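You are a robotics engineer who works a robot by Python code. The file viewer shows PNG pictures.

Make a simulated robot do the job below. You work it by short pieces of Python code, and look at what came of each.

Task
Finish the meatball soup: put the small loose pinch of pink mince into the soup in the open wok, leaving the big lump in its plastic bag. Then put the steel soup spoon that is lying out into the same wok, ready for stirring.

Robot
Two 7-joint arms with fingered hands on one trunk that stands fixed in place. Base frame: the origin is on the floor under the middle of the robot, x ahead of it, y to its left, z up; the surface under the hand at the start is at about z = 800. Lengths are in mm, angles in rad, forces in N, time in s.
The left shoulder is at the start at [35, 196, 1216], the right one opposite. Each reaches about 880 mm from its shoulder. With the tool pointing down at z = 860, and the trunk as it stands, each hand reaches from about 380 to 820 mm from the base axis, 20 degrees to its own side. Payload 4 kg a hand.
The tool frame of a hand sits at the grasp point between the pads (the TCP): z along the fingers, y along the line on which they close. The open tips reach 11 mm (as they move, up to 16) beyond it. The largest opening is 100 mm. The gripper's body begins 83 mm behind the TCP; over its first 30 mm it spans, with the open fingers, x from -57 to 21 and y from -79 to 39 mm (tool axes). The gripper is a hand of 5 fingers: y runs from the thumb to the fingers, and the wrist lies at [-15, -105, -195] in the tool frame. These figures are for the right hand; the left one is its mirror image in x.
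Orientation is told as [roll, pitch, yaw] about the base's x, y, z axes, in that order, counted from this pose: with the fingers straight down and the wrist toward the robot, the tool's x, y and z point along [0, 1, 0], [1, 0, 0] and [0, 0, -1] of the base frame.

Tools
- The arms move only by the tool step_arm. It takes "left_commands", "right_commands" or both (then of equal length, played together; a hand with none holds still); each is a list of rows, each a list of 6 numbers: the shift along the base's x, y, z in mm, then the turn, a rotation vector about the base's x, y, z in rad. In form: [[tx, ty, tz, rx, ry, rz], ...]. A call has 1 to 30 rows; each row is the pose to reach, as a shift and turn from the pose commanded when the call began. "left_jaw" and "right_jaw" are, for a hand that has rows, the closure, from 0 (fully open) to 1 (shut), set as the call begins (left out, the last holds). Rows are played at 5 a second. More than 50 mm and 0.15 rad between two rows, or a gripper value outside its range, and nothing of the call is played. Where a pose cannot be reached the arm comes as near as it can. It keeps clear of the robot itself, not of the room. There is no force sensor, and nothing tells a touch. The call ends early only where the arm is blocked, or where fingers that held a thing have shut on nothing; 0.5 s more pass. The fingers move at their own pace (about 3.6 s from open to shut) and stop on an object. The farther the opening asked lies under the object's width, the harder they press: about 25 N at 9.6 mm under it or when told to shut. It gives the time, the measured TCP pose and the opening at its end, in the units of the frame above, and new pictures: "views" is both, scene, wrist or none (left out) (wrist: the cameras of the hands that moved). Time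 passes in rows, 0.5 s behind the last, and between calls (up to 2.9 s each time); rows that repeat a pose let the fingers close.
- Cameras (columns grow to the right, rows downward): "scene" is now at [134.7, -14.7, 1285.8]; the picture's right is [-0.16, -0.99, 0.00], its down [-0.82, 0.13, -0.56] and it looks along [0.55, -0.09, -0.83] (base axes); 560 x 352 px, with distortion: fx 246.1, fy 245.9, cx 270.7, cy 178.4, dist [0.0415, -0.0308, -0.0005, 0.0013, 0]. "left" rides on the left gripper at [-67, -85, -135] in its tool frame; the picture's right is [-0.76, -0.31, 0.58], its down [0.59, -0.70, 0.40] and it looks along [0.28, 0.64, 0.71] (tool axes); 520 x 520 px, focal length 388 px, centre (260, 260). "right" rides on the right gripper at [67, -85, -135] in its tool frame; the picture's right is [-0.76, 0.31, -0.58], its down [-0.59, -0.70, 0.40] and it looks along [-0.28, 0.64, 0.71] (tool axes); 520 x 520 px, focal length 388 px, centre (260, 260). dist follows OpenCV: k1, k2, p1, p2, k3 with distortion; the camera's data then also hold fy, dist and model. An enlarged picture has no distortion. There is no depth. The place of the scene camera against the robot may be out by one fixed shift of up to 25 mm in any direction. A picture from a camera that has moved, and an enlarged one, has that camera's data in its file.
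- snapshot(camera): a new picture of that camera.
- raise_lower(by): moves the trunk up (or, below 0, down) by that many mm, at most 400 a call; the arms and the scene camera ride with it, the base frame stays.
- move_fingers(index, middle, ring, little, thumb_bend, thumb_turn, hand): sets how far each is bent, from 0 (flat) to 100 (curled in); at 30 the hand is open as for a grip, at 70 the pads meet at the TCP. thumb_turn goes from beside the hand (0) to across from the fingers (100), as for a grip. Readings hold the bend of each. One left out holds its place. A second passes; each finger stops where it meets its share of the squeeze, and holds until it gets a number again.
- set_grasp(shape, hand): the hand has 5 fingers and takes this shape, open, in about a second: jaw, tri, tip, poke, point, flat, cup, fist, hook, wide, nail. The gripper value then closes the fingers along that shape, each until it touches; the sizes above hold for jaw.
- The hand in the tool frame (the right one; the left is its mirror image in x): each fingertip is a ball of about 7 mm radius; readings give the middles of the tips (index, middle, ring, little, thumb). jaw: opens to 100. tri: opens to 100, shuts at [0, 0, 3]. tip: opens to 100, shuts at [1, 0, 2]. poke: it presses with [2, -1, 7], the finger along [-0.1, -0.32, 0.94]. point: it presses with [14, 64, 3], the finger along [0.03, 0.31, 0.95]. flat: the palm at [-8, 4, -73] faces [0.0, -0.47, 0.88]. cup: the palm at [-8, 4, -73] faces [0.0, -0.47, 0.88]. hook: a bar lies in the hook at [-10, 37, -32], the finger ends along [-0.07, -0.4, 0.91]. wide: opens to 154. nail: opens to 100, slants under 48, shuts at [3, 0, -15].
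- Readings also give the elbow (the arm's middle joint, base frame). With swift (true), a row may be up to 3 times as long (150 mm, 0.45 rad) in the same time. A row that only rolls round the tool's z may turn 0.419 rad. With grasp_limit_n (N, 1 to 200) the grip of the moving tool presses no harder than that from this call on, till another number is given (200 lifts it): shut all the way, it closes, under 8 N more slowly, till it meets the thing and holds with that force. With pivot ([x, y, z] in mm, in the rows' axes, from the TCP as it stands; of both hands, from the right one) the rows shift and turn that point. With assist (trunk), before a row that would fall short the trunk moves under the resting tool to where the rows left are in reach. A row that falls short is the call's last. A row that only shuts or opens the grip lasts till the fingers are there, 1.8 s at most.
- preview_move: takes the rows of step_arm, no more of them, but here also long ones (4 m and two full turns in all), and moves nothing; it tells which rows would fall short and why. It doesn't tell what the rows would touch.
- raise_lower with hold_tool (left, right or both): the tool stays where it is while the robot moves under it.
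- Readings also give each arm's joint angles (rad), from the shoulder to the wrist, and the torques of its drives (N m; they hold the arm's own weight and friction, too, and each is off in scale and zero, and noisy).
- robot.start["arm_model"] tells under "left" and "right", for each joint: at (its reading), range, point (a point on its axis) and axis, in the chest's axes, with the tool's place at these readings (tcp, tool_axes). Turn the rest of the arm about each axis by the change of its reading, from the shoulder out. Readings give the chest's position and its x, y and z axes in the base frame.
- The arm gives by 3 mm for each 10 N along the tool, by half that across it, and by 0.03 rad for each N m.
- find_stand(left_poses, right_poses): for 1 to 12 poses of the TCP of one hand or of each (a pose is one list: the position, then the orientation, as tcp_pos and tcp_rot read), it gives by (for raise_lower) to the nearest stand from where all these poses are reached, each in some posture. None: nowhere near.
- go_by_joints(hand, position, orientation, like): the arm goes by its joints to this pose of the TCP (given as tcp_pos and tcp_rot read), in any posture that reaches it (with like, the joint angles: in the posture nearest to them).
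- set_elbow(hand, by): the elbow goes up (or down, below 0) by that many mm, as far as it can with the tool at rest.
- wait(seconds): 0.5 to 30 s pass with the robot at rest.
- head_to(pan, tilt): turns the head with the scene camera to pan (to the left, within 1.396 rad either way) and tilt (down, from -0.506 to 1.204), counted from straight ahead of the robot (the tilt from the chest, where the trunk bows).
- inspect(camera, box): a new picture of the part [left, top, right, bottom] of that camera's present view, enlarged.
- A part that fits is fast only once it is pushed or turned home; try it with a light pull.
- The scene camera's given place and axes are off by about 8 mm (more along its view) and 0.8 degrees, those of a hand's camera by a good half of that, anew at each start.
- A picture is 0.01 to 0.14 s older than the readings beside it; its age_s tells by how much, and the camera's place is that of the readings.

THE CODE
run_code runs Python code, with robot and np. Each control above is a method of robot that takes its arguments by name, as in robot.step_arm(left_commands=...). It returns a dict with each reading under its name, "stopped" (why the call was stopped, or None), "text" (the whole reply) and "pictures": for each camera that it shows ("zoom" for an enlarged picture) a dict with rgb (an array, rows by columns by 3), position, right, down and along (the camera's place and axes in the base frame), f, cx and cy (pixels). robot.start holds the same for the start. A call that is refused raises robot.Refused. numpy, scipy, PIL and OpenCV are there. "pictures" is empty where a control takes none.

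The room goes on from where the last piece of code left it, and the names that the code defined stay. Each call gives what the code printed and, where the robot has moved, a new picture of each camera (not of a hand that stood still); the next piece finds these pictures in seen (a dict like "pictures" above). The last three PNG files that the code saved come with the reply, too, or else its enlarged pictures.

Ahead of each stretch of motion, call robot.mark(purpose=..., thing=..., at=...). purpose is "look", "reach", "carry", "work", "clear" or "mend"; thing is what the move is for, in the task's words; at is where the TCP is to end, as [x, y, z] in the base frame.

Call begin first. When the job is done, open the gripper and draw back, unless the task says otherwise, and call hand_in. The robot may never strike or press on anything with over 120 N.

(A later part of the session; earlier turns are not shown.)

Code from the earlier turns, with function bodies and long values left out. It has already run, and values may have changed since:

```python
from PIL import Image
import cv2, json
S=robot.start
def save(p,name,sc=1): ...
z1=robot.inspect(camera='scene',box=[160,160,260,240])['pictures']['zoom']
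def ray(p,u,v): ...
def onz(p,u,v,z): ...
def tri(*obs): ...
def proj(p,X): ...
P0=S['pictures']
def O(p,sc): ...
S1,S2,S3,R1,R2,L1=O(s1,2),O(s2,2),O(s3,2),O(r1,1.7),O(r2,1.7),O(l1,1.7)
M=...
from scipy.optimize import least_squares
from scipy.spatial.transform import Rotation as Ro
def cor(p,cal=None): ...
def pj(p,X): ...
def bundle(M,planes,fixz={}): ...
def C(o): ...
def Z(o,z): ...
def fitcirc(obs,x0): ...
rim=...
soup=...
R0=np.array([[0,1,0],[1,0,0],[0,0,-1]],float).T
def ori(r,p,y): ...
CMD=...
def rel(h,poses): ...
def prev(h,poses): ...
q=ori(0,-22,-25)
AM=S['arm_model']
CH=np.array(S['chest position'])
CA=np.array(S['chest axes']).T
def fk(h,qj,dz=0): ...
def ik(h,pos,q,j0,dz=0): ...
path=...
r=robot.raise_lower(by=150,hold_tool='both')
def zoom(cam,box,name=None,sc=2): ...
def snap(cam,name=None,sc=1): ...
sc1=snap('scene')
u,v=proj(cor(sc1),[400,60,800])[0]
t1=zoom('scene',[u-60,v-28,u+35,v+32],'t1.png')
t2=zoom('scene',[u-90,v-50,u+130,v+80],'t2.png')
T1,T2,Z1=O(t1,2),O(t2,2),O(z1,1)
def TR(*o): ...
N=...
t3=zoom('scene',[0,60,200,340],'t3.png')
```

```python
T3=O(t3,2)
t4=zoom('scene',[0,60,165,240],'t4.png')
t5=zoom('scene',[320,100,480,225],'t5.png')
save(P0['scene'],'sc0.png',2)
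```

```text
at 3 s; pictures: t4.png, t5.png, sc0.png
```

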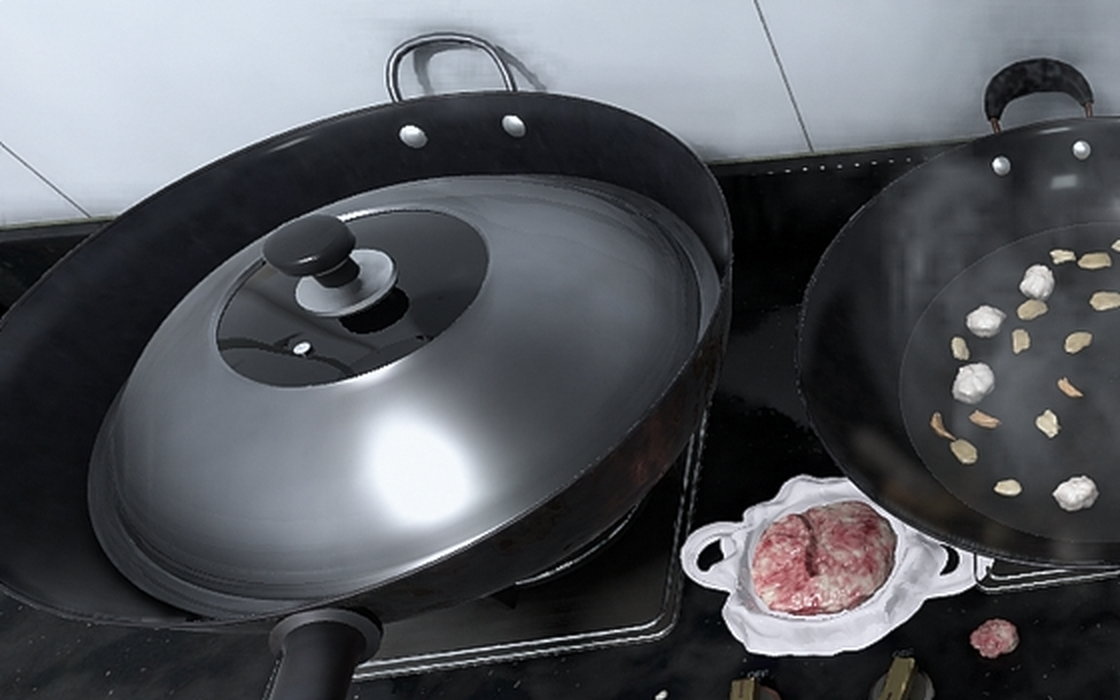

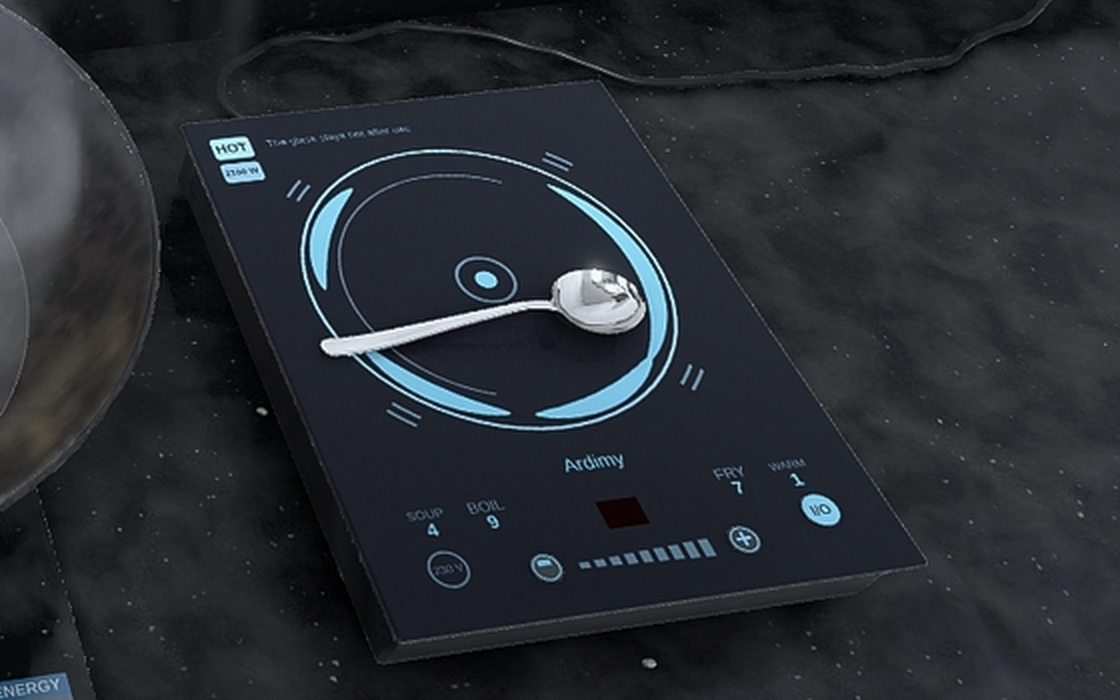

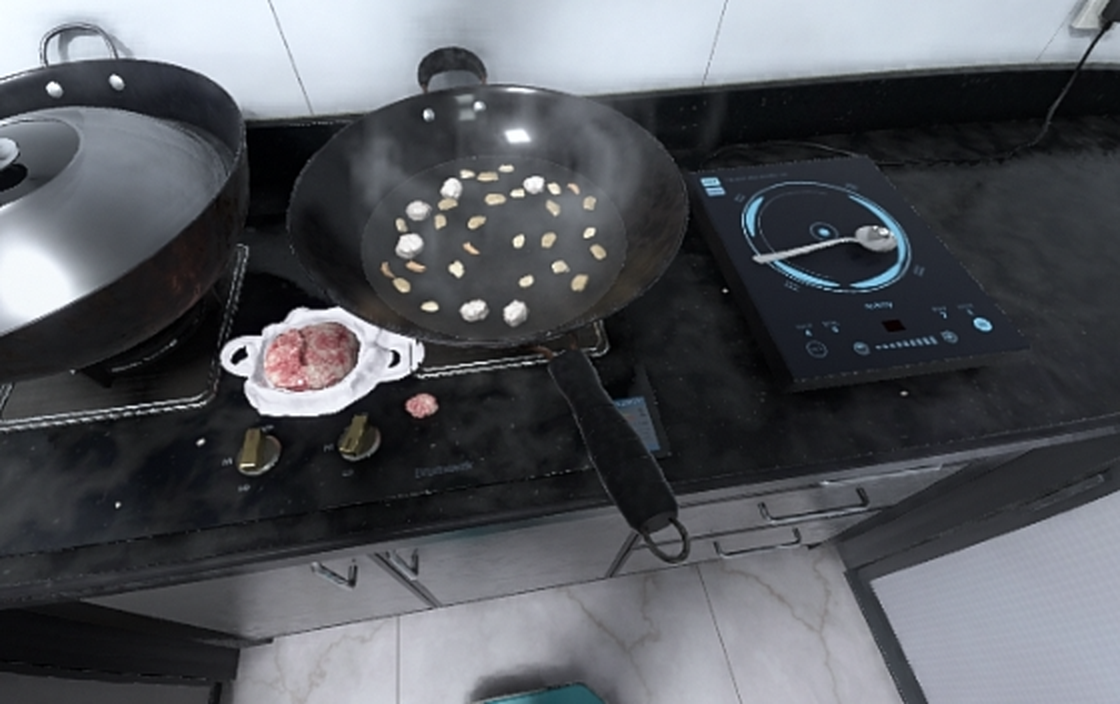

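```python
T4,T5,SC0=O(t4,2),O(t5,2),O(P0['scene'],2)
for k,o in {'rivL':T4(1001,165),'rivR':T4(1081,149),'A':T4(1062,257),'B':T4(1094,260),'L':T4(1031,309),'M':T4(1021,341),'N':T4(960,349),'O':T4(983,419),'dot':T5(486,279),'hot':T5(231,149),'230':T5(448,569),'io':T5(820,510),'plus':T5(744,540),'c1':T5(399,642),'c2':T5(182,125),'hend':T5(321,347),'neck':T5(552,305),'crumb1':T5(262,411),'crumb2':T5(650,663)}.items(): M[k].append(o)
M.update({k:N[k] for k in ('LO','HI','B','crumb','g','g2','mince')})
planes=[list('ABCDEFGHIJKLMNO')+['g','g2'],['dot','hot','230','io','plus','c1','c2'],['crumb1','crumb2'],['LO','HI','B']]
cal,X,sol=bundle(M,planes); CAL=cal
print({k:(v*[1,1,1,1e3,1e3,1e3]) for k,v in cal.items()},sol.cost,len(sol.fun))
for k in ('rivL','A','dot','hend','neck','crumb1','LO','mince','crumb'): print(k,X[k])
rim2=[T4(0,322),T4(115,218),T4(250,144),T4(397,101),T4(515,91),T4(650,116),T4(720,185),T4(732,250),T4(690,370),T4(600,460),T4(480,536),T4(350,594),T4(150,628),T4(0,588),
SC0(48,66),SC0(120,58),SC0(200,76),SC0(246,135),SC0(200,220),SC0(100,290),SC0(0,337)]
x,f=fitcirc(rim2,[580,420,980,220]); print(x,f)
a=TR(T4(412,135),SC0(54,89)); b=TR(T4(513,125),SC0(116,82)); print(a,b)
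for z in (950,980,1010,1040,1070): print(z,Z(T3(207,403),z),Z(T3(190,455),z),Z(T3(131,640),z),np.linalg.norm(Z(T3(97,630),z)-Z(T3(170,630),z)))
print('rim',fitcirc(rim,[570,-50,930,210])[0],'soup',fitcirc(soup,[570,-50,870,150])[0])
```

```text
{'scene': array([12.29,  4.49, -4.02, -2.93, 12.36, -8.22]), 'right': array([-1.  , -1.87,  0.57, -2.19,  0.11,  0.78]), 'left': array([ 1.34, -0.23, -2.56, -0.61,  3.49, -1.85])} 58.305717434019826 227
rivL [758.5   14.02 926.  ]
A [697.4  -25.55 878.5 ]
dot [ 555.01 -472.39  846.11]
hend [ 520.27 -362.1   848.91]
neck [ 521.95 -490.59  860.1 ]
crumb1 [ 518.65 -342.36  795.9 ]
LO [306.23 108.7  876.21]
mince [393.52  53.21 819.3 ]
crumb [393.63 281.93 803.33]
[599.21 403.22 991.74 216.64] [-0.63 -0.55  0.55 -0.97 -1.06  3.22  0.8  -0.17  1.98 -1.14 -3.19 -0.39
  2.07  1.56 -0.41  1.6  -3.38  0.43  0.9  -1.24 -0.  ]
(array([797.14, 444.77, 971.69]), [0.0, 0.0]) (array([798.53, 373.22, 972.03]), [0.0, 0.0])
950 [391.34 393.15 950.  ] [345.3 391.6 950. ] [212.33 386.11 950.  ] 50.21584331702478
980 [374.11 367.34 980.  ] [330.91 365.88 980.  ] [206.13 360.73 980.  ] 47.12191839340628
1010 [ 356.89  341.52 1010.  ] [ 316.52  340.15 1010.  ] [ 199.93  335.34 1010.  ] 44.027993469787795
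1040 [ 339.66  315.7  1040.  ] [ 302.13  314.43 1040.  ] [ 193.74  309.96 1040.  ] 40.934068546169314
1070 [ 322.43  289.88 1070.  ] [ 287.74  288.71 1070.  ] [ 187.54  284.58 1070.  ] 37.840143622550876
rim [574.86 -50.15 948.02 207.75] soup [574.7  -49.76 882.16 154.57]
at 3 s; pictures: none, as the robot has not moved
```

```python
M['Br']=N['B']; M['B']=[S2(555,298),R2(103,350),L1(799,347),T4(1094,260)]
planes[3]=['LO','HI','Br']
cal,X,sol=bundle(M,planes); CAL=cal
print({k:(v*[1,1,1,1e3,1e3,1e3]) for k,v in cal.items()},sol.cost,len(sol.fun))
for k in ('rivL','A','dot','hend','neck','crumb1','LO','mince','crumb'): print(k,X[k])
x,f=fitcirc(rim2,[580,420,980,220]); print(x)
a=TR(T4(412,135),SC0(54,89)); b=TR(T4(513,125),SC0(116,82)); print(a,b)
for z in (950,980,1010): print(z,Z(T3(207,403),z),Z(T3(190,455),z),Z(T3(131,640),z),np.linalg.norm(Z(T3(97,630),z)-Z(T3(170,630),z)))
print('rim',fitcirc(rim,[570,-50,930,210])[0],'soup',fitcirc(soup,[570,-50,870,150])[0])
for k in ('ring','ringL','wireL','wireR','mark'): print(k,TR(*N[k]))
```

```text
{'scene': array([13.74,  4.48, -3.65,  0.03,  9.36, -7.56]), 'right': array([-1.28, -1.51,  0.72,  0.69,  0.7 ,  1.99]), 'left': array([ 1.02, -0.52, -2.7 , -0.26,  2.57, -2.03])} 13.92173285278314 235
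rivL [758.2   14.13 928.9 ]
A [697.53 -25.26 881.14]
dot [ 556.13 -471.13  847.37]
hend [ 521.22 -361.02  850.52]
neck [ 523.04 -489.24  861.32]
crumb1 [ 519.95 -341.37  797.28]
LO [337.68 131.05 803.86]
mince [397.92  54.09 814.95]
crumb [396.68 283.85 801.58]
[601.41 404.61 993.14 218.06]
(array([799.52, 446.12, 973.88]), [0.0, 0.0]) (array([801.07, 374.44, 974.02]), [0.0, 0.0])
950 [393.42 394.56 950.  ] [347.15 392.81 950.  ] [213.69 386.76 950.  ] 50.44822992613254
980 [376.06 368.55 980.  ] [332.64 366.9  980.  ] [207.4  361.23 980.  ] 47.338075871610336
1010 [ 358.69  342.54 1010.  ] [ 318.12  341.   1010.  ] [ 201.12  335.7  1010.  ] 44.22792181708812
rim [574.9  -49.94 950.4  207.42] soup [575.01 -49.55 884.63 154.26]
ring (array([ 176.31, -117.21,  980.84]), [0.4, 0.4])
ringL (array([ 194.41, -102.61,  992.72]), [0.1, 0.1])
wireL (array([340.45, -74.09, 959.63]), [0.3, 0.3])
wireR (array([339.74, -91.71, 972.2 ]), [0.2, 0.2])
mark (array([352.82, 125.85, 827.62]), [0.4, 0.4])
at 3 s; pictures: none, as the robot has not moved
```

```python
from scipy.interpolate import CubicSpline, PchipInterpolator
CH=np.array(r['chest position']); CA=np.array(r['chest axes']).T
for h in ('left','right'): CMD[h]=[np.array(r[h+'_tcp_pos'],float),Ro.from_euler('xyz',r[h+'_tcp_rot'])]
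def path(h,wps,step=32,rstep=0.09,n=None):
    p0,q0=CMD[h]; P=np.array([p0]+[np.array(w[0],float) for w in wps])
    V=np.array([np.zeros(3)]+[(w[1]*q0.inv()).as_rotvec() for w in wps])
    d=np.maximum(np.linalg.norm(np.diff(P,axis=0),axis=1)/step,np.linalg.norm(np.diff(V,axis=0),axis=1)/rstep)
    s=np.r_[0,np.cumsum(d)]
    sp=PchipInterpolator(s,np.c_[P,V])
    n=n or min(30,max(2,int(np.ceil(s[-1]+2))))
    w=np.minimum(np.minimum(np.arange(n)+0.7,n-np.arange(n)-0.3),3.0)
    t=np.cumsum(w)/w.sum()*s[-1]
    return [(a[:3],Ro.from_rotvec(a[3:])*q0) for a in sp(t)]
def play(h,poses,show=True,**kw):
    r=robot.step_arm(**{h+'_commands':rel(h,poses)},**kw)
    CMD[h]=[np.array(poses[-1][0],float),poses[-1][1]]
    if r['stopped']: print('STOPPED',r['stopped'])
    print('\n'.join(l for l in r['text'].split('\n') if not l.startswith({'left':'right_','right':'left_'}[h])))
    for k,p in r['pictures'].items(): p['cam']=k
    return r
WC=np.array([576,-49.])
PROF=np.array([[0,818],[60,822],[110,842],[157,878],[188,912],[211,948]],float)
PD=PchipInterpolator(PROF[:,0],PROF[:,1]); PR=np.c_[np.linspace(0,211,150),PD(np.linspace(0,211,150))]
def wokd(X):
    rz=np.array([np.linalg.norm(X[:2]-WC),X[2]]); return np.linalg.norm(PR-rz,axis=1).min()
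def handballs(h,op):
    m=-1 if h=='left' else 1; B=[]; t=op/2+7
    for x in (10,-10,-28,-46):
        B+=[(x,t,2,8),(x,25+op*0.33,-40,10),(x,27,-80,12),(x,10,-110,14),(x,-10,-135,16)]
    B+=[(0,-t,3,8),(0,-30-op*.27,-35,12),(0,-55,-80,20),(67,-85,-135,30),(-15,-105,-195,45)]
    B=np.array(B,float); B[:,0]*=m; return B
def clear(h,pose,op):
    B=handballs(h,op); R=pose[1].as_matrix()@R0
    d=[wokd(pose[0]+R@b[:3])-b[3] for b in B]; i=int(np.argmin(d)); return round(d[i],1),B[i,:3]
qg=ori(0,-20,-28)
pp=path('left',[([470,68,1095],ori(0,-9,-14)),([360,92,995],ori(0,-17,-24)),([328,100,925],qg)],step=38)
for p in pp:
    w=p[0]+p[1].as_matrix()@R0@[15,-105,-195]
    print(p[0],clear('left',p,58),round(np.linalg.norm(w-[22,196,1366])))
prev('left',pp)
for t in (10,15,20,25):
    for yw in (-10,-28): print(t,yw,clear('left',(np.array([399,56,815.]),ori(0,-t,yw)),55))
```

```text
[ 616.98   43.06 1296.88] (np.float64(343.1), array([46., 36.,  2.])) 523
[ 605.7    44.55 1277.18] (np.float64(324.7), array([46., 36.,  2.])) 505
[ 586.94   47.29 1246.63] (np.float64(296.2), array([46., 36.,  2.])) 478
[ 564.98   50.8  1213.73] (np.float64(265.6), array([46., 36.,  2.])) 447
[ 541.95   54.74 1181.9 ] (np.float64(234.5), array([ -0., -36.,   3.])) 418
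[ 517.99   59.04 1151.09] (np.float64(198.5), array([ -0., -36.,   3.])) 390
[ 493.19   63.63 1121.29] (np.float64(163.2), array([ -0., -36.,   3.])) 365
[ 467.66   68.45 1092.47] (np.float64(129.4), array([ -0., -36.,   3.])) 343
[ 438.42   74.38 1066.23] (np.float64(100.5), array([ -0., -36.,   3.])) 321
[ 406.74   81.26 1041.71] (np.float64(81.8), array([ -0., -36.,   3.])) 301
[ 377.37   87.92 1016.11] (np.float64(67.9), array([10., 36.,  2.])) 292
[354.77  93.25 986.63] (np.float64(42.2), array([-10.,  36.,   2.])) 298
[339.08  97.1  955.36] (np.float64(28.3), array([-10.,  36.,   2.])) 316
[330.94  99.2  934.01] (np.float64(32.6), array([-10.,  36.,   2.])) 331
[328. 100. 925.] (np.float64(37.2), array([-10.,  36.,   2.])) 338
every row is in reach
left fingertips at the last pose, as now bent (base frame): [[370.0, 71.0, 944.0], [381.0, 84.0, 941.0], [388.0, 99.0, 945.0], [385.0, 118.0, 963.0], [280.0, 125.0, 902.0]]
10 -10 (np.float64(-2.1), array([ -10.,   10., -110.]))
10 -28 (np.float64(0.3), array([-10.,  27., -80.]))
15 -10 (np.float64(3.2), array([-10.,  27., -80.]))
15 -28 (np.float64(5.5), array([-10.,  27., -80.]))
20 -10 (np.float64(8.7), array([-10.,  27., -80.]))
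20 -28 (np.float64(11.2), array([-10.,  27., -80.]))
25 -10 (np.float64(13.1), array([-10.  ,  43.15, -40.  ]))
25 -28 (np.float64(14.4), array([-10.  ,  43.15, -40.  ]))
at 3 s; pictures: scene
```

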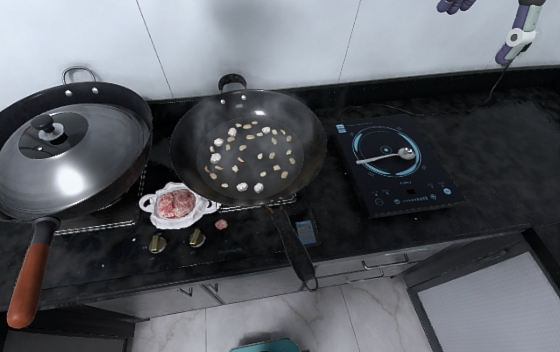

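```python
robot.mark(purpose='reach',thing='small loose pinch of pink mince',at=[399,56,815])
r=robot.set_grasp(shape='tri',hand='left')
r=play('left',pp,left_jaw=0.45)
lw=snap('left')
u,v=proj(cor(lw),[399,56,813])[0]; print(u,v)
u1=zoom('left',[u-65,v-65,u+65,v+65],'u1.png',1.7)
save(lw,'lw.png',2)
sc2=zoom('scene',[130,150,330,300],'sc2.png')
```

```text
time: 7.2
left_tcp_pos: [325.8, 100.4, 925.3]
left_tcp_rot: [0.001, -0.345, -0.491]
left_width: 55.0
left_shape: tri
left_bend: [48.0, 48.0, 94.0, 96.0, 48.0, 100.0]
left_fingertips: [[-8.9, 34.6, 3.7], [9.1, 34.3, 3.4], [23.6, -15.4, -40.7], [33.3, -16.2, -49.0], [0.2, -35.0, 3.1]]
left_joint angles: [0.295, 1.03, -1.314, 2.264, -0.471, -0.794, 1.326]
left_joint torques: [6.9, 7.49, 4.04, 6.29, -0.57, 0.24, 0.07]
left_elbow: [85.4, 473.8, 1178.0]
left joints allow a turn about the tool's z of: [1.396, -2.269]
trunk travel left (down, up): [-564.0, 183.0]
chest position: [2.4, -0.2, 1367.5]
chest axes: [[1.0, 0.0, -0.0089], [0.0, 1.0, 0.0], [0.0089, 0.0, 1.0]]
head pan, tilt: [-0.161, 0.976]
348.7818908186101 331.7598860477666
at 7 s; pictures: scene, left, u1.png, lw.png, sc2.png
```

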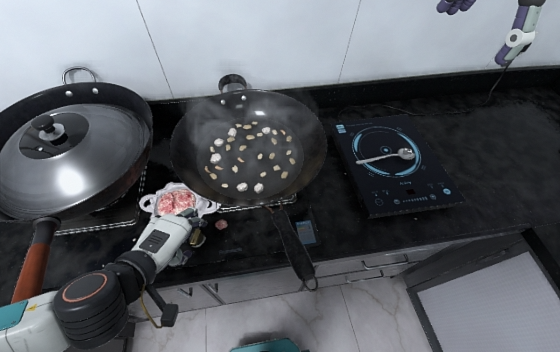

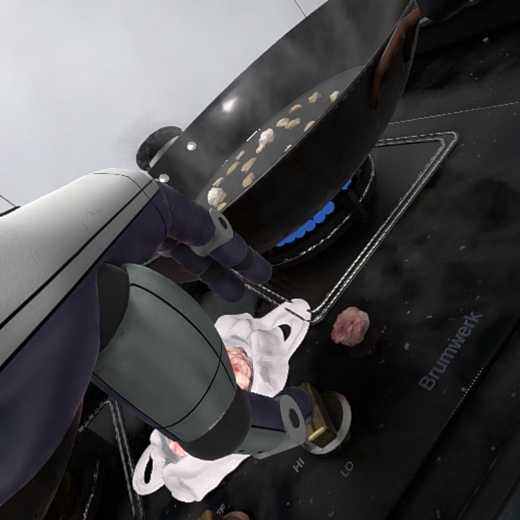

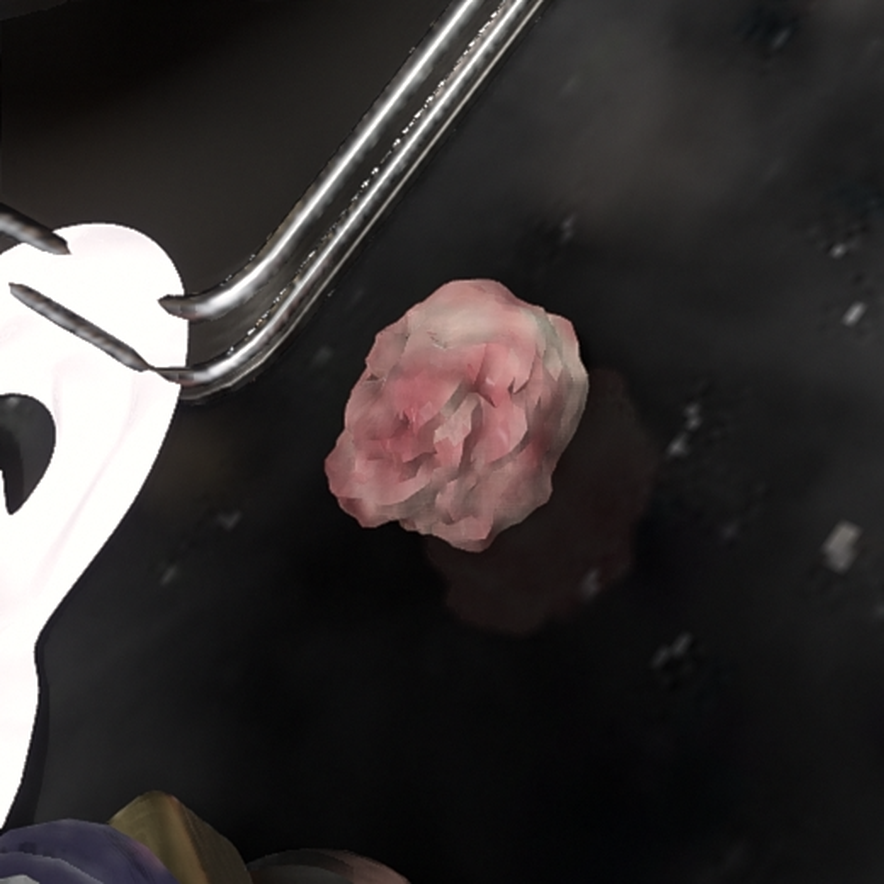

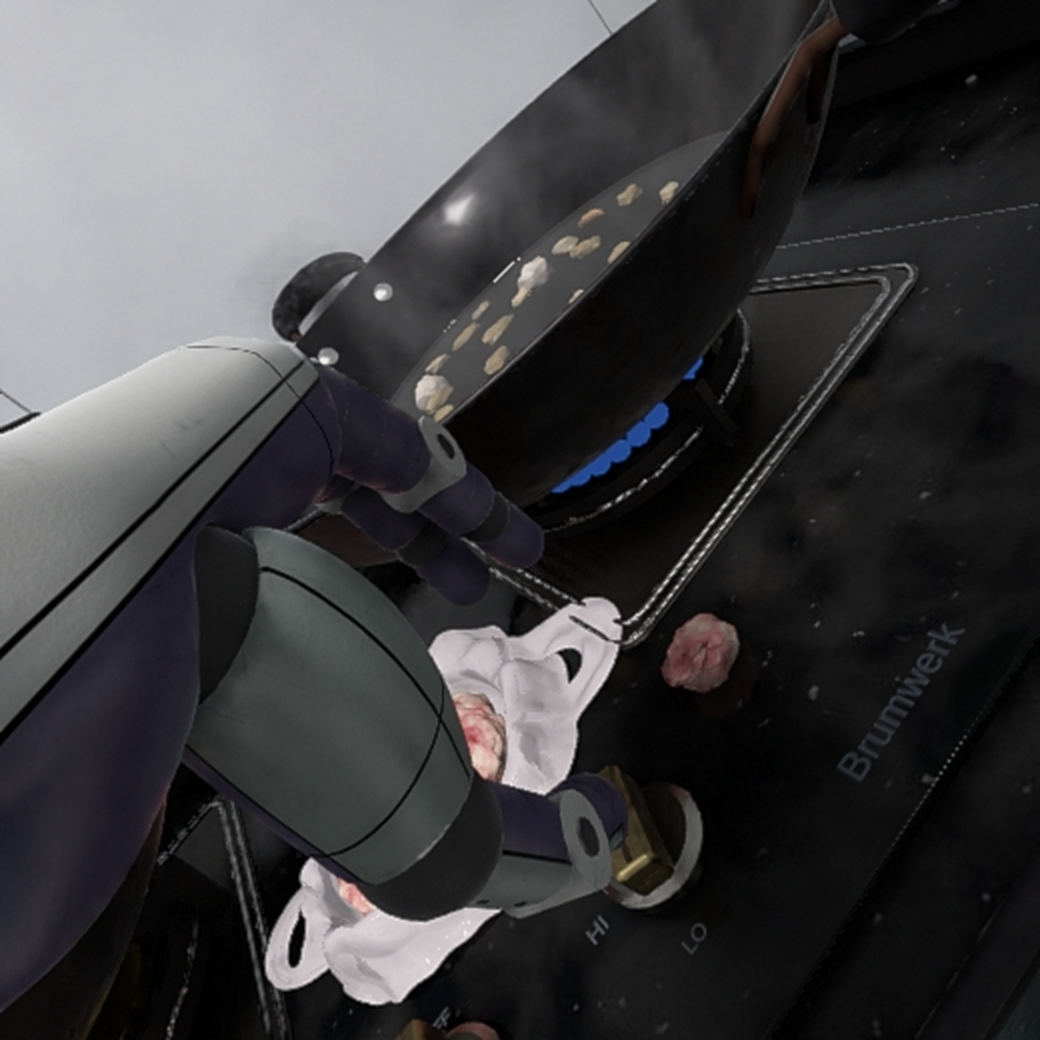

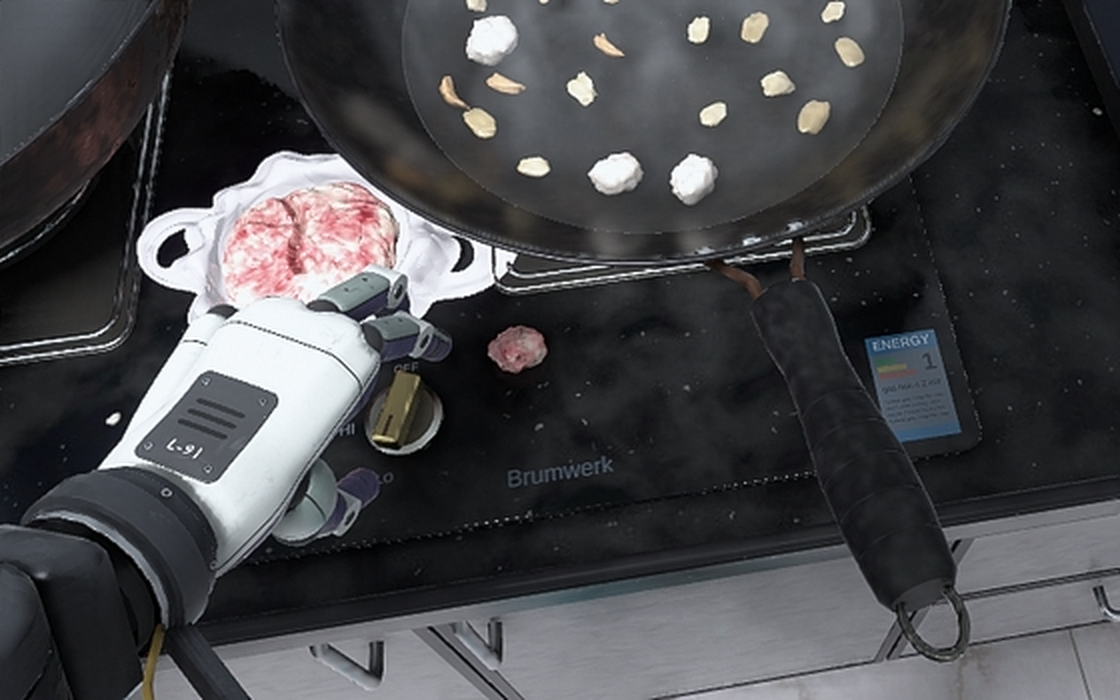

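```python
LW,U1,SC2=O(lw,2),O(u1,1.7),O(sc2,2)
for k,o in {'rivL':LW(328,356),'rivR':LW(383,291),'LO':LW(694,939),'HI':LW(598,931),'Br':LW(856,784),'mince':U1(458,414)}.items(): M[k].append(o)
M['sp1']=[U1(842,547),T1(759,538),Z1(306,273)]; M['sp2']=[U1(855,313),T1(1018,306),Z1(446,172)]; M['k']=N['k']+[LW(963,629)]
planes[3]=['LO','HI','Br','sp1','sp2','k']
cal,X,sol=bundle(M,planes); CAL=cal
print({k:(v*[1,1,1,1e3,1e3,1e3]) for k,v in cal.items()},sol.cost,len(sol.fun))
for k in ('rivL','A','dot','hend','neck','crumb1','LO','sp1','mince','crumb'): print(k,X[k],TR(*M[k])[1])
print('rim',fitcirc(rim+[LW(655,0),LW(500,133),LW(370,258),LW(450,412),LW(600,280),LW(730,135)],[570,-50,930,210]),'soup',fitcirc(soup,[570,-50,870,150])[0])
def tips(r,h):
    R=Ro.from_euler('xyz',r[h+'_tcp_rot']).as_matrix()@R0
    return np.array(r[h+'_tcp_pos'])+np.array(r[h+'_fingertips'])@R.T
def overlay(p,pts,name,sc=2,rad=7):
    im=cv2.resize(np.ascontiguousarray(p['rgb']).astype(np.uint8),None,fx=sc,fy=sc,interpolation=cv2.INTER_CUBIC); c=cor(p)
    for i,x in enumerate(pts):
        rr=rad[i] if np.ndim(rad) else rad
        u,v=proj(c,x)[0]*sc; z=(x-c['position'])@c['along']
        if z>5: cv2.circle(im,(int(u),int(v)),max(1,int(rr*c['f']/z*sc)),(0,255,0),1)
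    Image.fromarray(im).save(name)
Rl=Ro.from_euler('xyz',r['left_tcp_rot']).as_matrix()@R0
B=handballs('left',55)
overlay(sc2,tips(r,'left'),'o1.png'); overlay(lw,tips(r,'left'),'o2.png')
for n,o in {'pip':[SC2(402,345),LW(443,445)],'thumbj':[SC2(350,520),LW(585,835)],'knuck':[SC2(362,325),LW(300,345)]}.items():
    x,e=TR(*o); print(n,Rl.T@(x-r['left_tcp_pos']),e)
# mince outline
c=X['mince']
for nm,os in {'T1':[T1(633,345),T1(780,345),T1(710,286),T1(702,402)],'U1':[U1(326,470),U1(360,527),U1(485,550),U1(552,495),U1(588,380),U1(570,320),U1(470,280),U1(380,335)]}.items():
    print(nm,[(Z(o,c[2])-c)[:2].round(1).tolist() for o in os])
print('refl',ray(*C(U1(535,500))))
```

```text
{'scene': array([16.24,  2.8 , -3.73,  0.73,  9.05, -8.43]), 'right': array([-0.05, -1.19,  0.45,  2.07,  2.97,  0.49]), 'left': array([ 1.04,  0.38, -4.18,  2.83,  3.27, -7.27])} 201.6886628879626 268
rivL [757.84  11.96 931.31] [0.3, 0.4, 0.2, 0.5, 0.3]
A [697.55 -27.56 883.41] [0.3, 0.2, 0.0, 0.5]
dot [ 557.37 -473.13  849.3 ] [0.2, 0.2, 0.3]
hend [ 522.21 -363.01  852.57] [0.3, 0.8, 0.6]
neck [ 524.33 -491.27  863.18] [0.6, 0.7, 0.2]
crumb1 [ 521.09 -343.52  799.21] [0.2, 0.1, 0.1]
LO [340.18 129.43 802.35] [0.1, 0.3, 0.3]
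sp1 [356.35  43.18 802.98] [0.4, 0.3, 0.7]
mince [400.53  51.64 812.68] [0.4, 0.2, 0.5]
crumb [397.7  281.27 802.62] [0.0, 0.0]
rim (array([574.51, -52.38, 952.72, 207.19]), array([-0.65,  1.2 ,  0.06, -0.4 , -0.09, -0.34,  0.15,  0.57, -1.46,
       -1.21, -0.42,  1.82, -1.14,  0.21,  1.15, -0.05, -0.77, -1.13,
       -0.09,  0.34,  0.55, -2.46,  7.7 , -8.67,  3.44,  0.52,  2.35,
       -1.16])) soup [575.36 -51.98 886.79 153.93]
pip [-15.82  33.95 -35.93] [3.6, 3.6]
thumbj [ -9.06 -44.54 -13.55] [0.7, 0.7]
knuck [-12.61  38.23 -72.61] [4.2, 4.2]
T1 [[2.3, 17.1], [-2.9, -16.5], [14.5, -1.2], [-14.3, 2.0]]
U1 [[11.4, 13.1], [1.4, 16.7], [-15.6, 11.7], [-18.6, 2.9], [-13.0, -10.3], [-5.4, -15.7], [11.3, -15.1], [17.9, -4.3]]
refl (array([ 178.8 ,  100.86, 1024.19]), array([ 0.69, -0.15, -0.71]))
at 7 s; pictures: o1.png, o2.png
```

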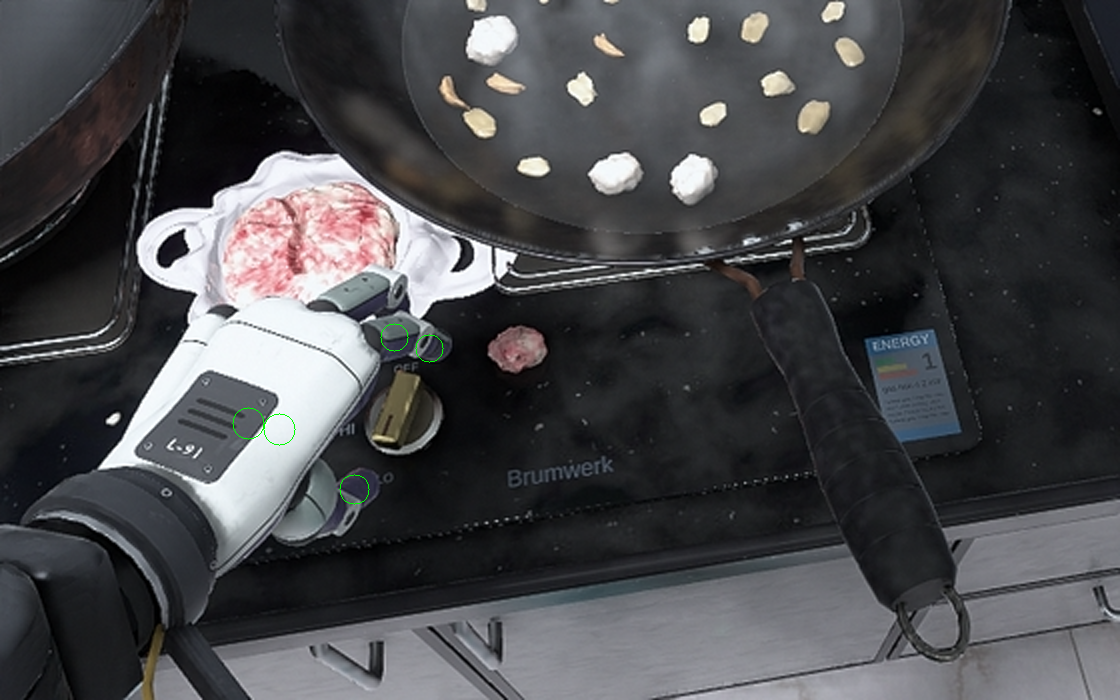

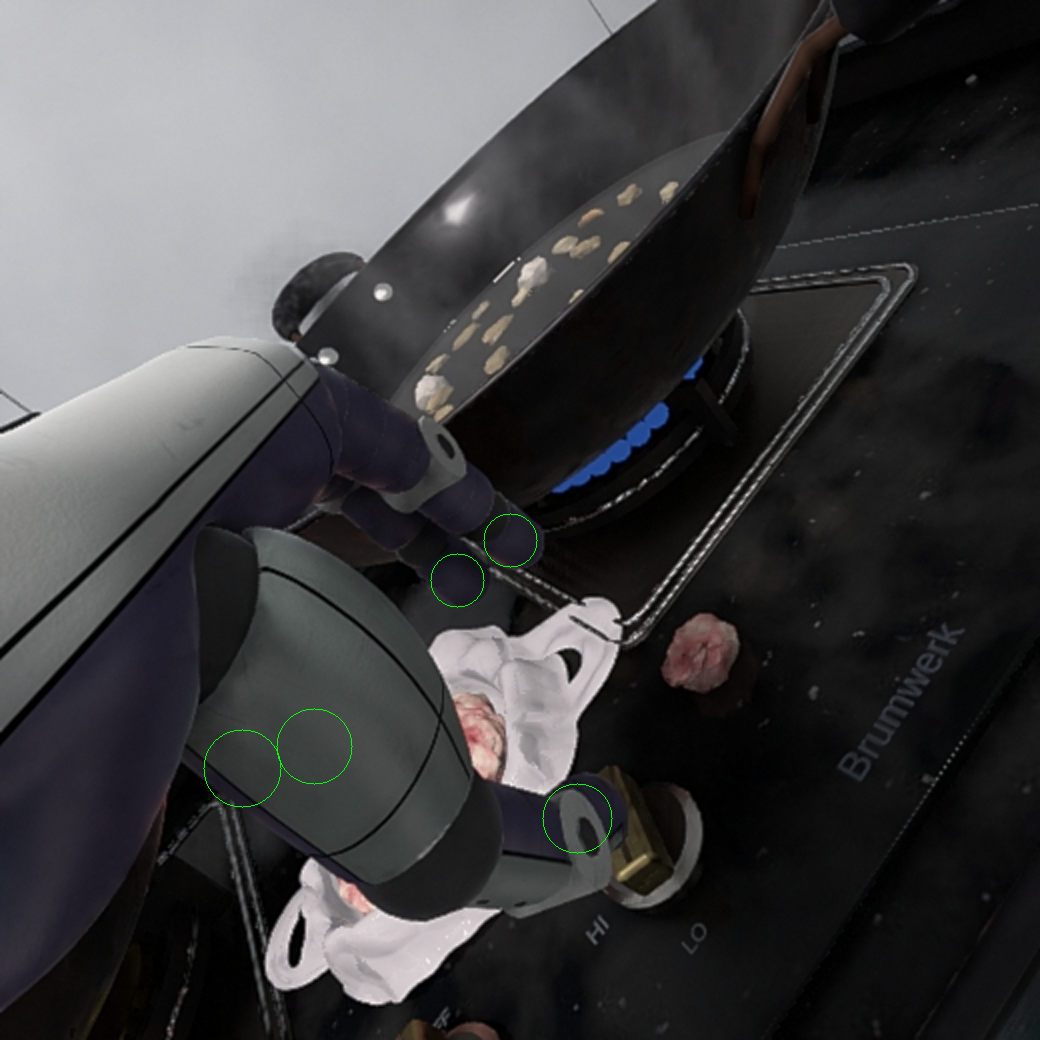

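```python
for k in M:
    e=TR(*M[k])
    if max(e[1])>0.9 or k in planes[3]: print(k,e)
M.pop('sp2'); planes[3].remove('sp2')
cal,X,sol=bundle(M,planes); CAL=cal
print({k:(v*[1,1,1,1e3,1e3,1e3]) for k,v in cal.items()},sol.cost,len(sol.fun))
for k in ('rivL','A','dot','crumb1','LO','sp1','mince'): print(k,X[k],TR(*M[k])[1])
xr=fitcirc(rim,[570,-50,930,210])[0]; xs=fitcirc(soup,[570,-50,870,150])[0]; print(xr,xs)
u2=zoom('left',[200,0,480,280],None)
Image.fromarray((255*(u2['rgb']/255.)**0.5).astype(np.uint8)).resize((1040,1040),Image.LANCZOS).save('u2.png')
```

```text
O (array([539.52,  42.18, 883.18]), [0.6, 0.4, 1.0])
LO (array([339.67, 129.15, 802.95]), [0.1, 0.3, 0.3])
HI (array([370.59, 150.36, 803.29]), [0.1, 0.2, 0.2])
Br (array([324.16,  62.13, 803.38]), [0.5, 0.5, 0.9])
sp1 (array([355.44,  43.48, 804.68]), [0.4, 0.3, 0.7])
sp2 (array([455.69, -21.61, 702.97]), [5.2, 6.6, 7.5])
k (array([324.35,   3.98, 805.28]), [0.4, 0.4, 0.6])
{'scene': array([14.62,  4.22, -4.92, -0.09,  9.56, -7.86]), 'right': array([-0.83, -1.18, -0.68,  0.72,  1.13,  1.08]), 'left': array([ 1.42, -0.2 , -4.71, -1.2 ,  2.19, -4.19])} 18.560385687356792 261
rivL [756.17  13.31 930.84] [0.2, 0.3, 0.2, 0.4, 0.0]
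A [695.71 -26.08 883.09] [0.3, 0.3, 0.0, 0.5]
dot [ 555.04 -471.51  849.16] [0.2, 0.2, 0.3]
crumb1 [ 518.81 -341.9   799.12] [0.2, 0.1, 0.1]
LO [336.17 129.61 807.1 ] [0.1, 0.0, 0.1]
sp1 [352.43  44.79 807.06] [0.3, 0.3, 0.6]
mince [397.44  52.97 814.82] [0.3, 0.3, 0.5]
[573.43 -50.78 952.11 207.02] [573.51 -50.41 886.47 153.96]
at 7 s; pictures: u2.png
```

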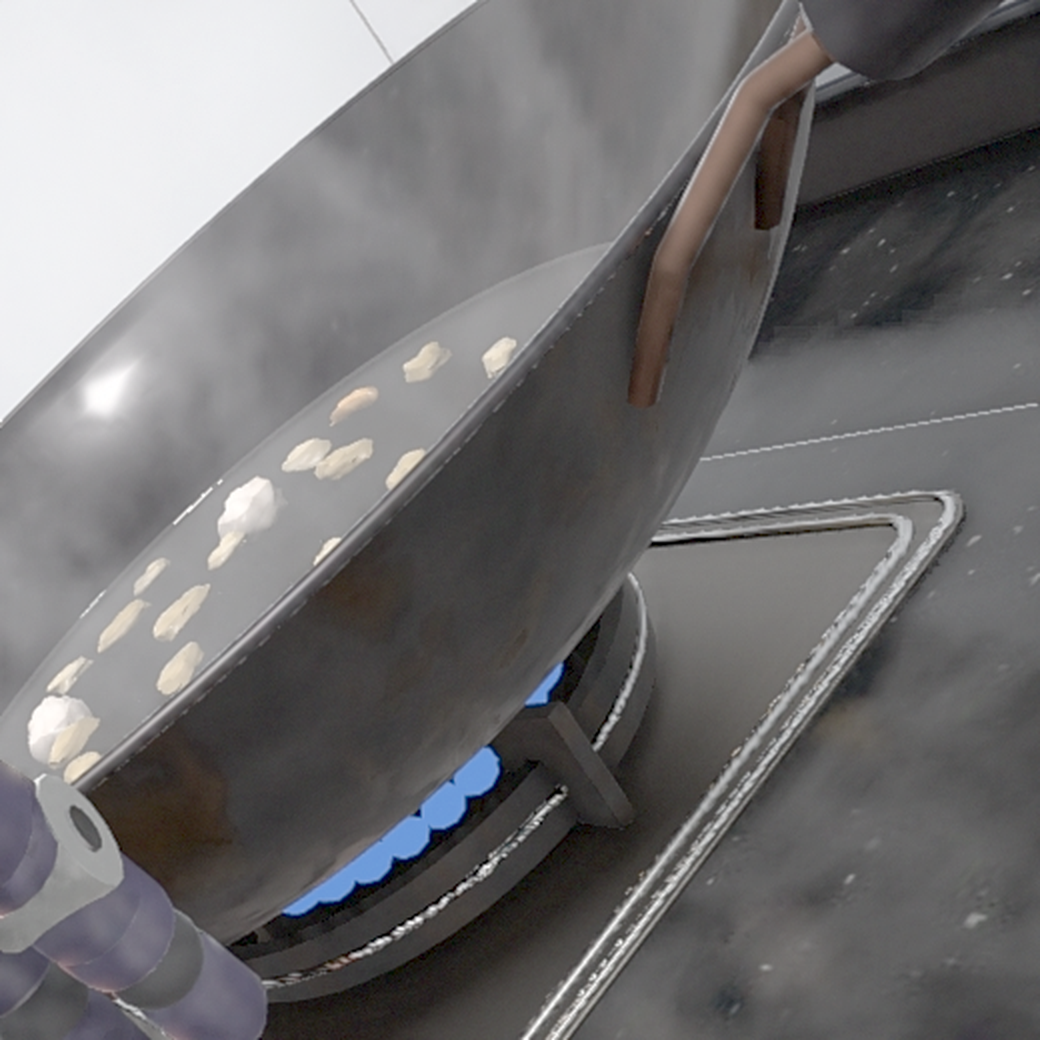

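```python
WC=np.array([573.5,-50.6]); U2=O(u2,2)
sil=[U2(812,110),U2(795,215),U2(750,355),U2(702,458),U2(652,538),U2(600,615),U2(560,662),U2(488,745),U2(420,808),U2(350,863),U2(282,912)]
zs=np.arange(835,956,10); E=[]
for z in zs: E.append(min(np.linalg.norm(Z(o,z)[:2]-WC) for o in sil))
print(np.c_[zs,E].round(1).tolist())
print([round(np.linalg.norm(Z(o,952)[:2]-WC),1) for o in (U2(75,785),U2(300,590),U2(520,365),U2(700,140),U2(0,420),U2(250,190),U2(480,0))])
```

```text
[[835.0, 66.6], [845.0, 85.4], [855.0, 104.2], [865.0, 122.6], [875.0, 139.9], [885.0, 155.2], [895.0, 166.7], [905.0, 176.1], [915.0, 184.3], [925.0, 190.2], [935.0, 201.4], [945.0, 217.3], [955.0, 236.8]]
[np.float64(206.7), np.float64(207.7), np.float64(207.3), np.float64(205.1), np.float64(209.0), np.float64(192.2), np.float64(203.1)]
at 7 s; pictures: none, as the robot has not moved
```

```python
PROF=np.array([[0,829],[60,838],[104,855],[140,875],[156,885],[167,895],[177,905],[185,915],[192,925],[199,936],[209,952]],float)
PD=PchipInterpolator(PROF[:,0],PROF[:,1]); PR=np.c_[np.linspace(0,209,200),PD(np.linspace(0,209,200))]
def handballs(h,op):
    m=-1 if h=='left' else 1; B=[]; t=op/2+7
    for x in (9,-9): B+=[(x,t,3.5,7.5),(x,27+op*0.3,-38,10)]
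    for x in (9,-9,-28,-46): B+=[(x,29,-77,11),(x,6,-102,14),(x,-20,-128,16)]
    B+=[(-28,18,-36,10),(-42,12,-44,10),(0,-t,3,8.5),(0,-30-op*.3,-35,12),(0,-55,-80,20),(67,-85,-135,30),(-15,-105,-195,45)]
    B=np.array(B,float); B[:,0]*=m; return B
mc=np.array([398,54.,815]); HOB=806.5; YAW=-24
fw=np.array([np.cos(np.radians(YAW)),np.sin(np.radians(YAW)),0])
def pose_thumb(tilt,back,up,op=68):
    q=ori(0,-tilt,YAW); R=q.as_matrix()@R0
    th=mc-fw*(54+back); th[2]=HOB+8.5+up
    return th-R@[0,-(op/2+7),3],q
for a in [(20,12,16),(18,6,8),(14,2,4),(10,0,2),(6,0,0.5),(4,0,0.5)]:
    p=pose_thumb(*a); R=p[1].as_matrix()@R0
    print(a,p[0],clear('left',p,68),p[0]+R@[9,41,3.5],(p[0]+R@[0,41,3.5]-mc)@fw)
pA=pose_thumb(17,8,12)
pp=path('left',[([343,84,880],ori(0,-19,-26)),pA],step=22)
for p in pp: print(p[0],clear('left',p,68),p[0]+p[1].as_matrix()@R0@[0,-41,3])
_=prev('left',pp)
```

```text
(20, 12, 16) [371.97  65.59 847.84] (np.float64(11.5), array([ -9. ,  47.4, -38. ])) [411.92  57.66 858.58] 11.22580497610731
(18, 6, 8) [377.96  62.92 838.52] (np.float64(11.7), array([ -9. ,  47.4, -38. ])) [418.23  54.84 847.86] 18.14114283339004
(14, 2, 4) [382.52  60.89 831.83] (np.float64(11.0), array([ -9.,  29., -77.])) [423.3   52.59 838.35] 23.685210502431577
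(10, 0, 2) [385.08  59.75 827.07] (np.float64(7.2), array([ -9.,  29., -77.])) [426.18  51.3  830.75] 26.841059835834514
(6, 0, 0.5) [385.63  59.51 822.77] (np.float64(5.6), array([ -9.,  29., -77.])) [426.88  50.99 823.57] 27.60305965183225
(4, 0, 0.5) [385.84  59.41 821.35] (np.float64(4.5), array([ -9.,  29., -77.])) [427.09  50.9  820.72] 27.835130358177633
[328.96  98.35 919.53] (np.float64(35.6), array([-9. , 41. ,  3.5])) [295.75 115.83 902.73]
[332.16  94.21 906.69] (np.float64(30.7), array([ -9. ,  47.4, -38. ])) [298.74 111.4  890.04]
[339.27  87.26 887.8 ] (np.float64(22.7), array([ -9. ,  47.4, -38. ])) [305.47 104.02 871.46]
[349.58  79.01 869.12] (np.float64(20.7), array([ -9. ,  47.4, -38. ])) [315.36  95.31 853.21]
[362.52  71.08 853.92] (np.float64(15.9), array([ -9. ,  47.4, -38. ])) [327.89  86.99 838.52]
[372.15  65.84 845.22] (np.float64(12.1), array([ -9. ,  47.4, -38. ])) [337.25  81.52 830.2 ]
[376.38  63.63 841.86] (np.float64(10.5), array([ -9. ,  47.4, -38. ])) [341.36  79.22 827.  ]
every row is in reach
left fingertips at the last pose, as now bent (base frame): [[402.0, 42.0, 848.0], [410.0, 58.0, 849.0], [360.0, 97.0, 876.0], [362.0, 106.0, 884.0], [346.0, 77.0, 829.0]]
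at 7 s; pictures: scene
```

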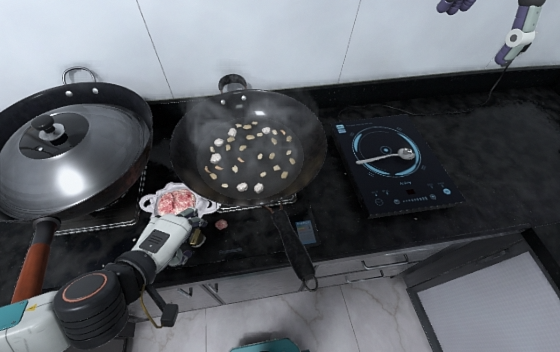

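```python
rA=r
pA=pose_thumb(16,11,8)
pp=path('left',[([342,84,878],ori(0,-19,-26)),pA],step=22)
robot.mark(purpose='reach',thing='small loose pinch of pink mince',at=[385,59,823])
r=play('left',pp,left_jaw=0.32,grasp_limit_n=8)
lw2=snap('left')
u,v=proj(cor(lw2),X['mince'])[0]; print(u,v)
u3=zoom('left',[u-110,v-110,u+110,v+110],'u3.png',1.7)
overlay(lw2,tips(r,'left'),'lw2.png')
sc3=zoom('scene',[160,175,290,270],'sc3.png')
```

```text
STOPPED stopped in row 7 (left hand): the arm was blocked; the commanded pose is now the measured one
time: 8.9
left_tcp_pos: [357.0, 69.7, 852.3]
left_tcp_rot: [0.0, -0.303, -0.434]
left_width: 68.3
left_shape: tri
left_bend: [42.0, 43.0, 94.0, 96.0, 43.0, 99.0]
left_fingertips: [[-8.6, 40.7, 4.4], [8.3, 40.8, 2.9], [23.6, -15.4, -40.7], [33.3, -16.2, -49.0], [0.2, -41.9, 2.9]]
left_joint angles: [0.305, 0.812, -1.321, 1.981, -0.476, -0.773, 1.342]
left_joint torques: [8.93, 4.08, 4.72, 4.48, -0.56, 0.31, 0.1]
left_elbow: [105.5, 427.4, 1124.4]
left joints allow a turn about the tool's z of: [5.236, -2.443]
trunk travel left (down, up): [-565.0, 182.0]
chest position: [2.8, 0.5, 1367.5]
chest axes: [[1.0, 0.0001, -0.0079], [-0.0001, 1.0, 0.0006], [0.0079, -0.0006, 1.0]]
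head pan, tilt: [-0.161, 0.976]
stopped in row 7 (left hand): the arm was blocked; the commanded pose is now the measured one
286.9170757129177 313.1916838127347
at 9 s; pictures: scene, left, u3.png, lw2.png, sc3.png
```

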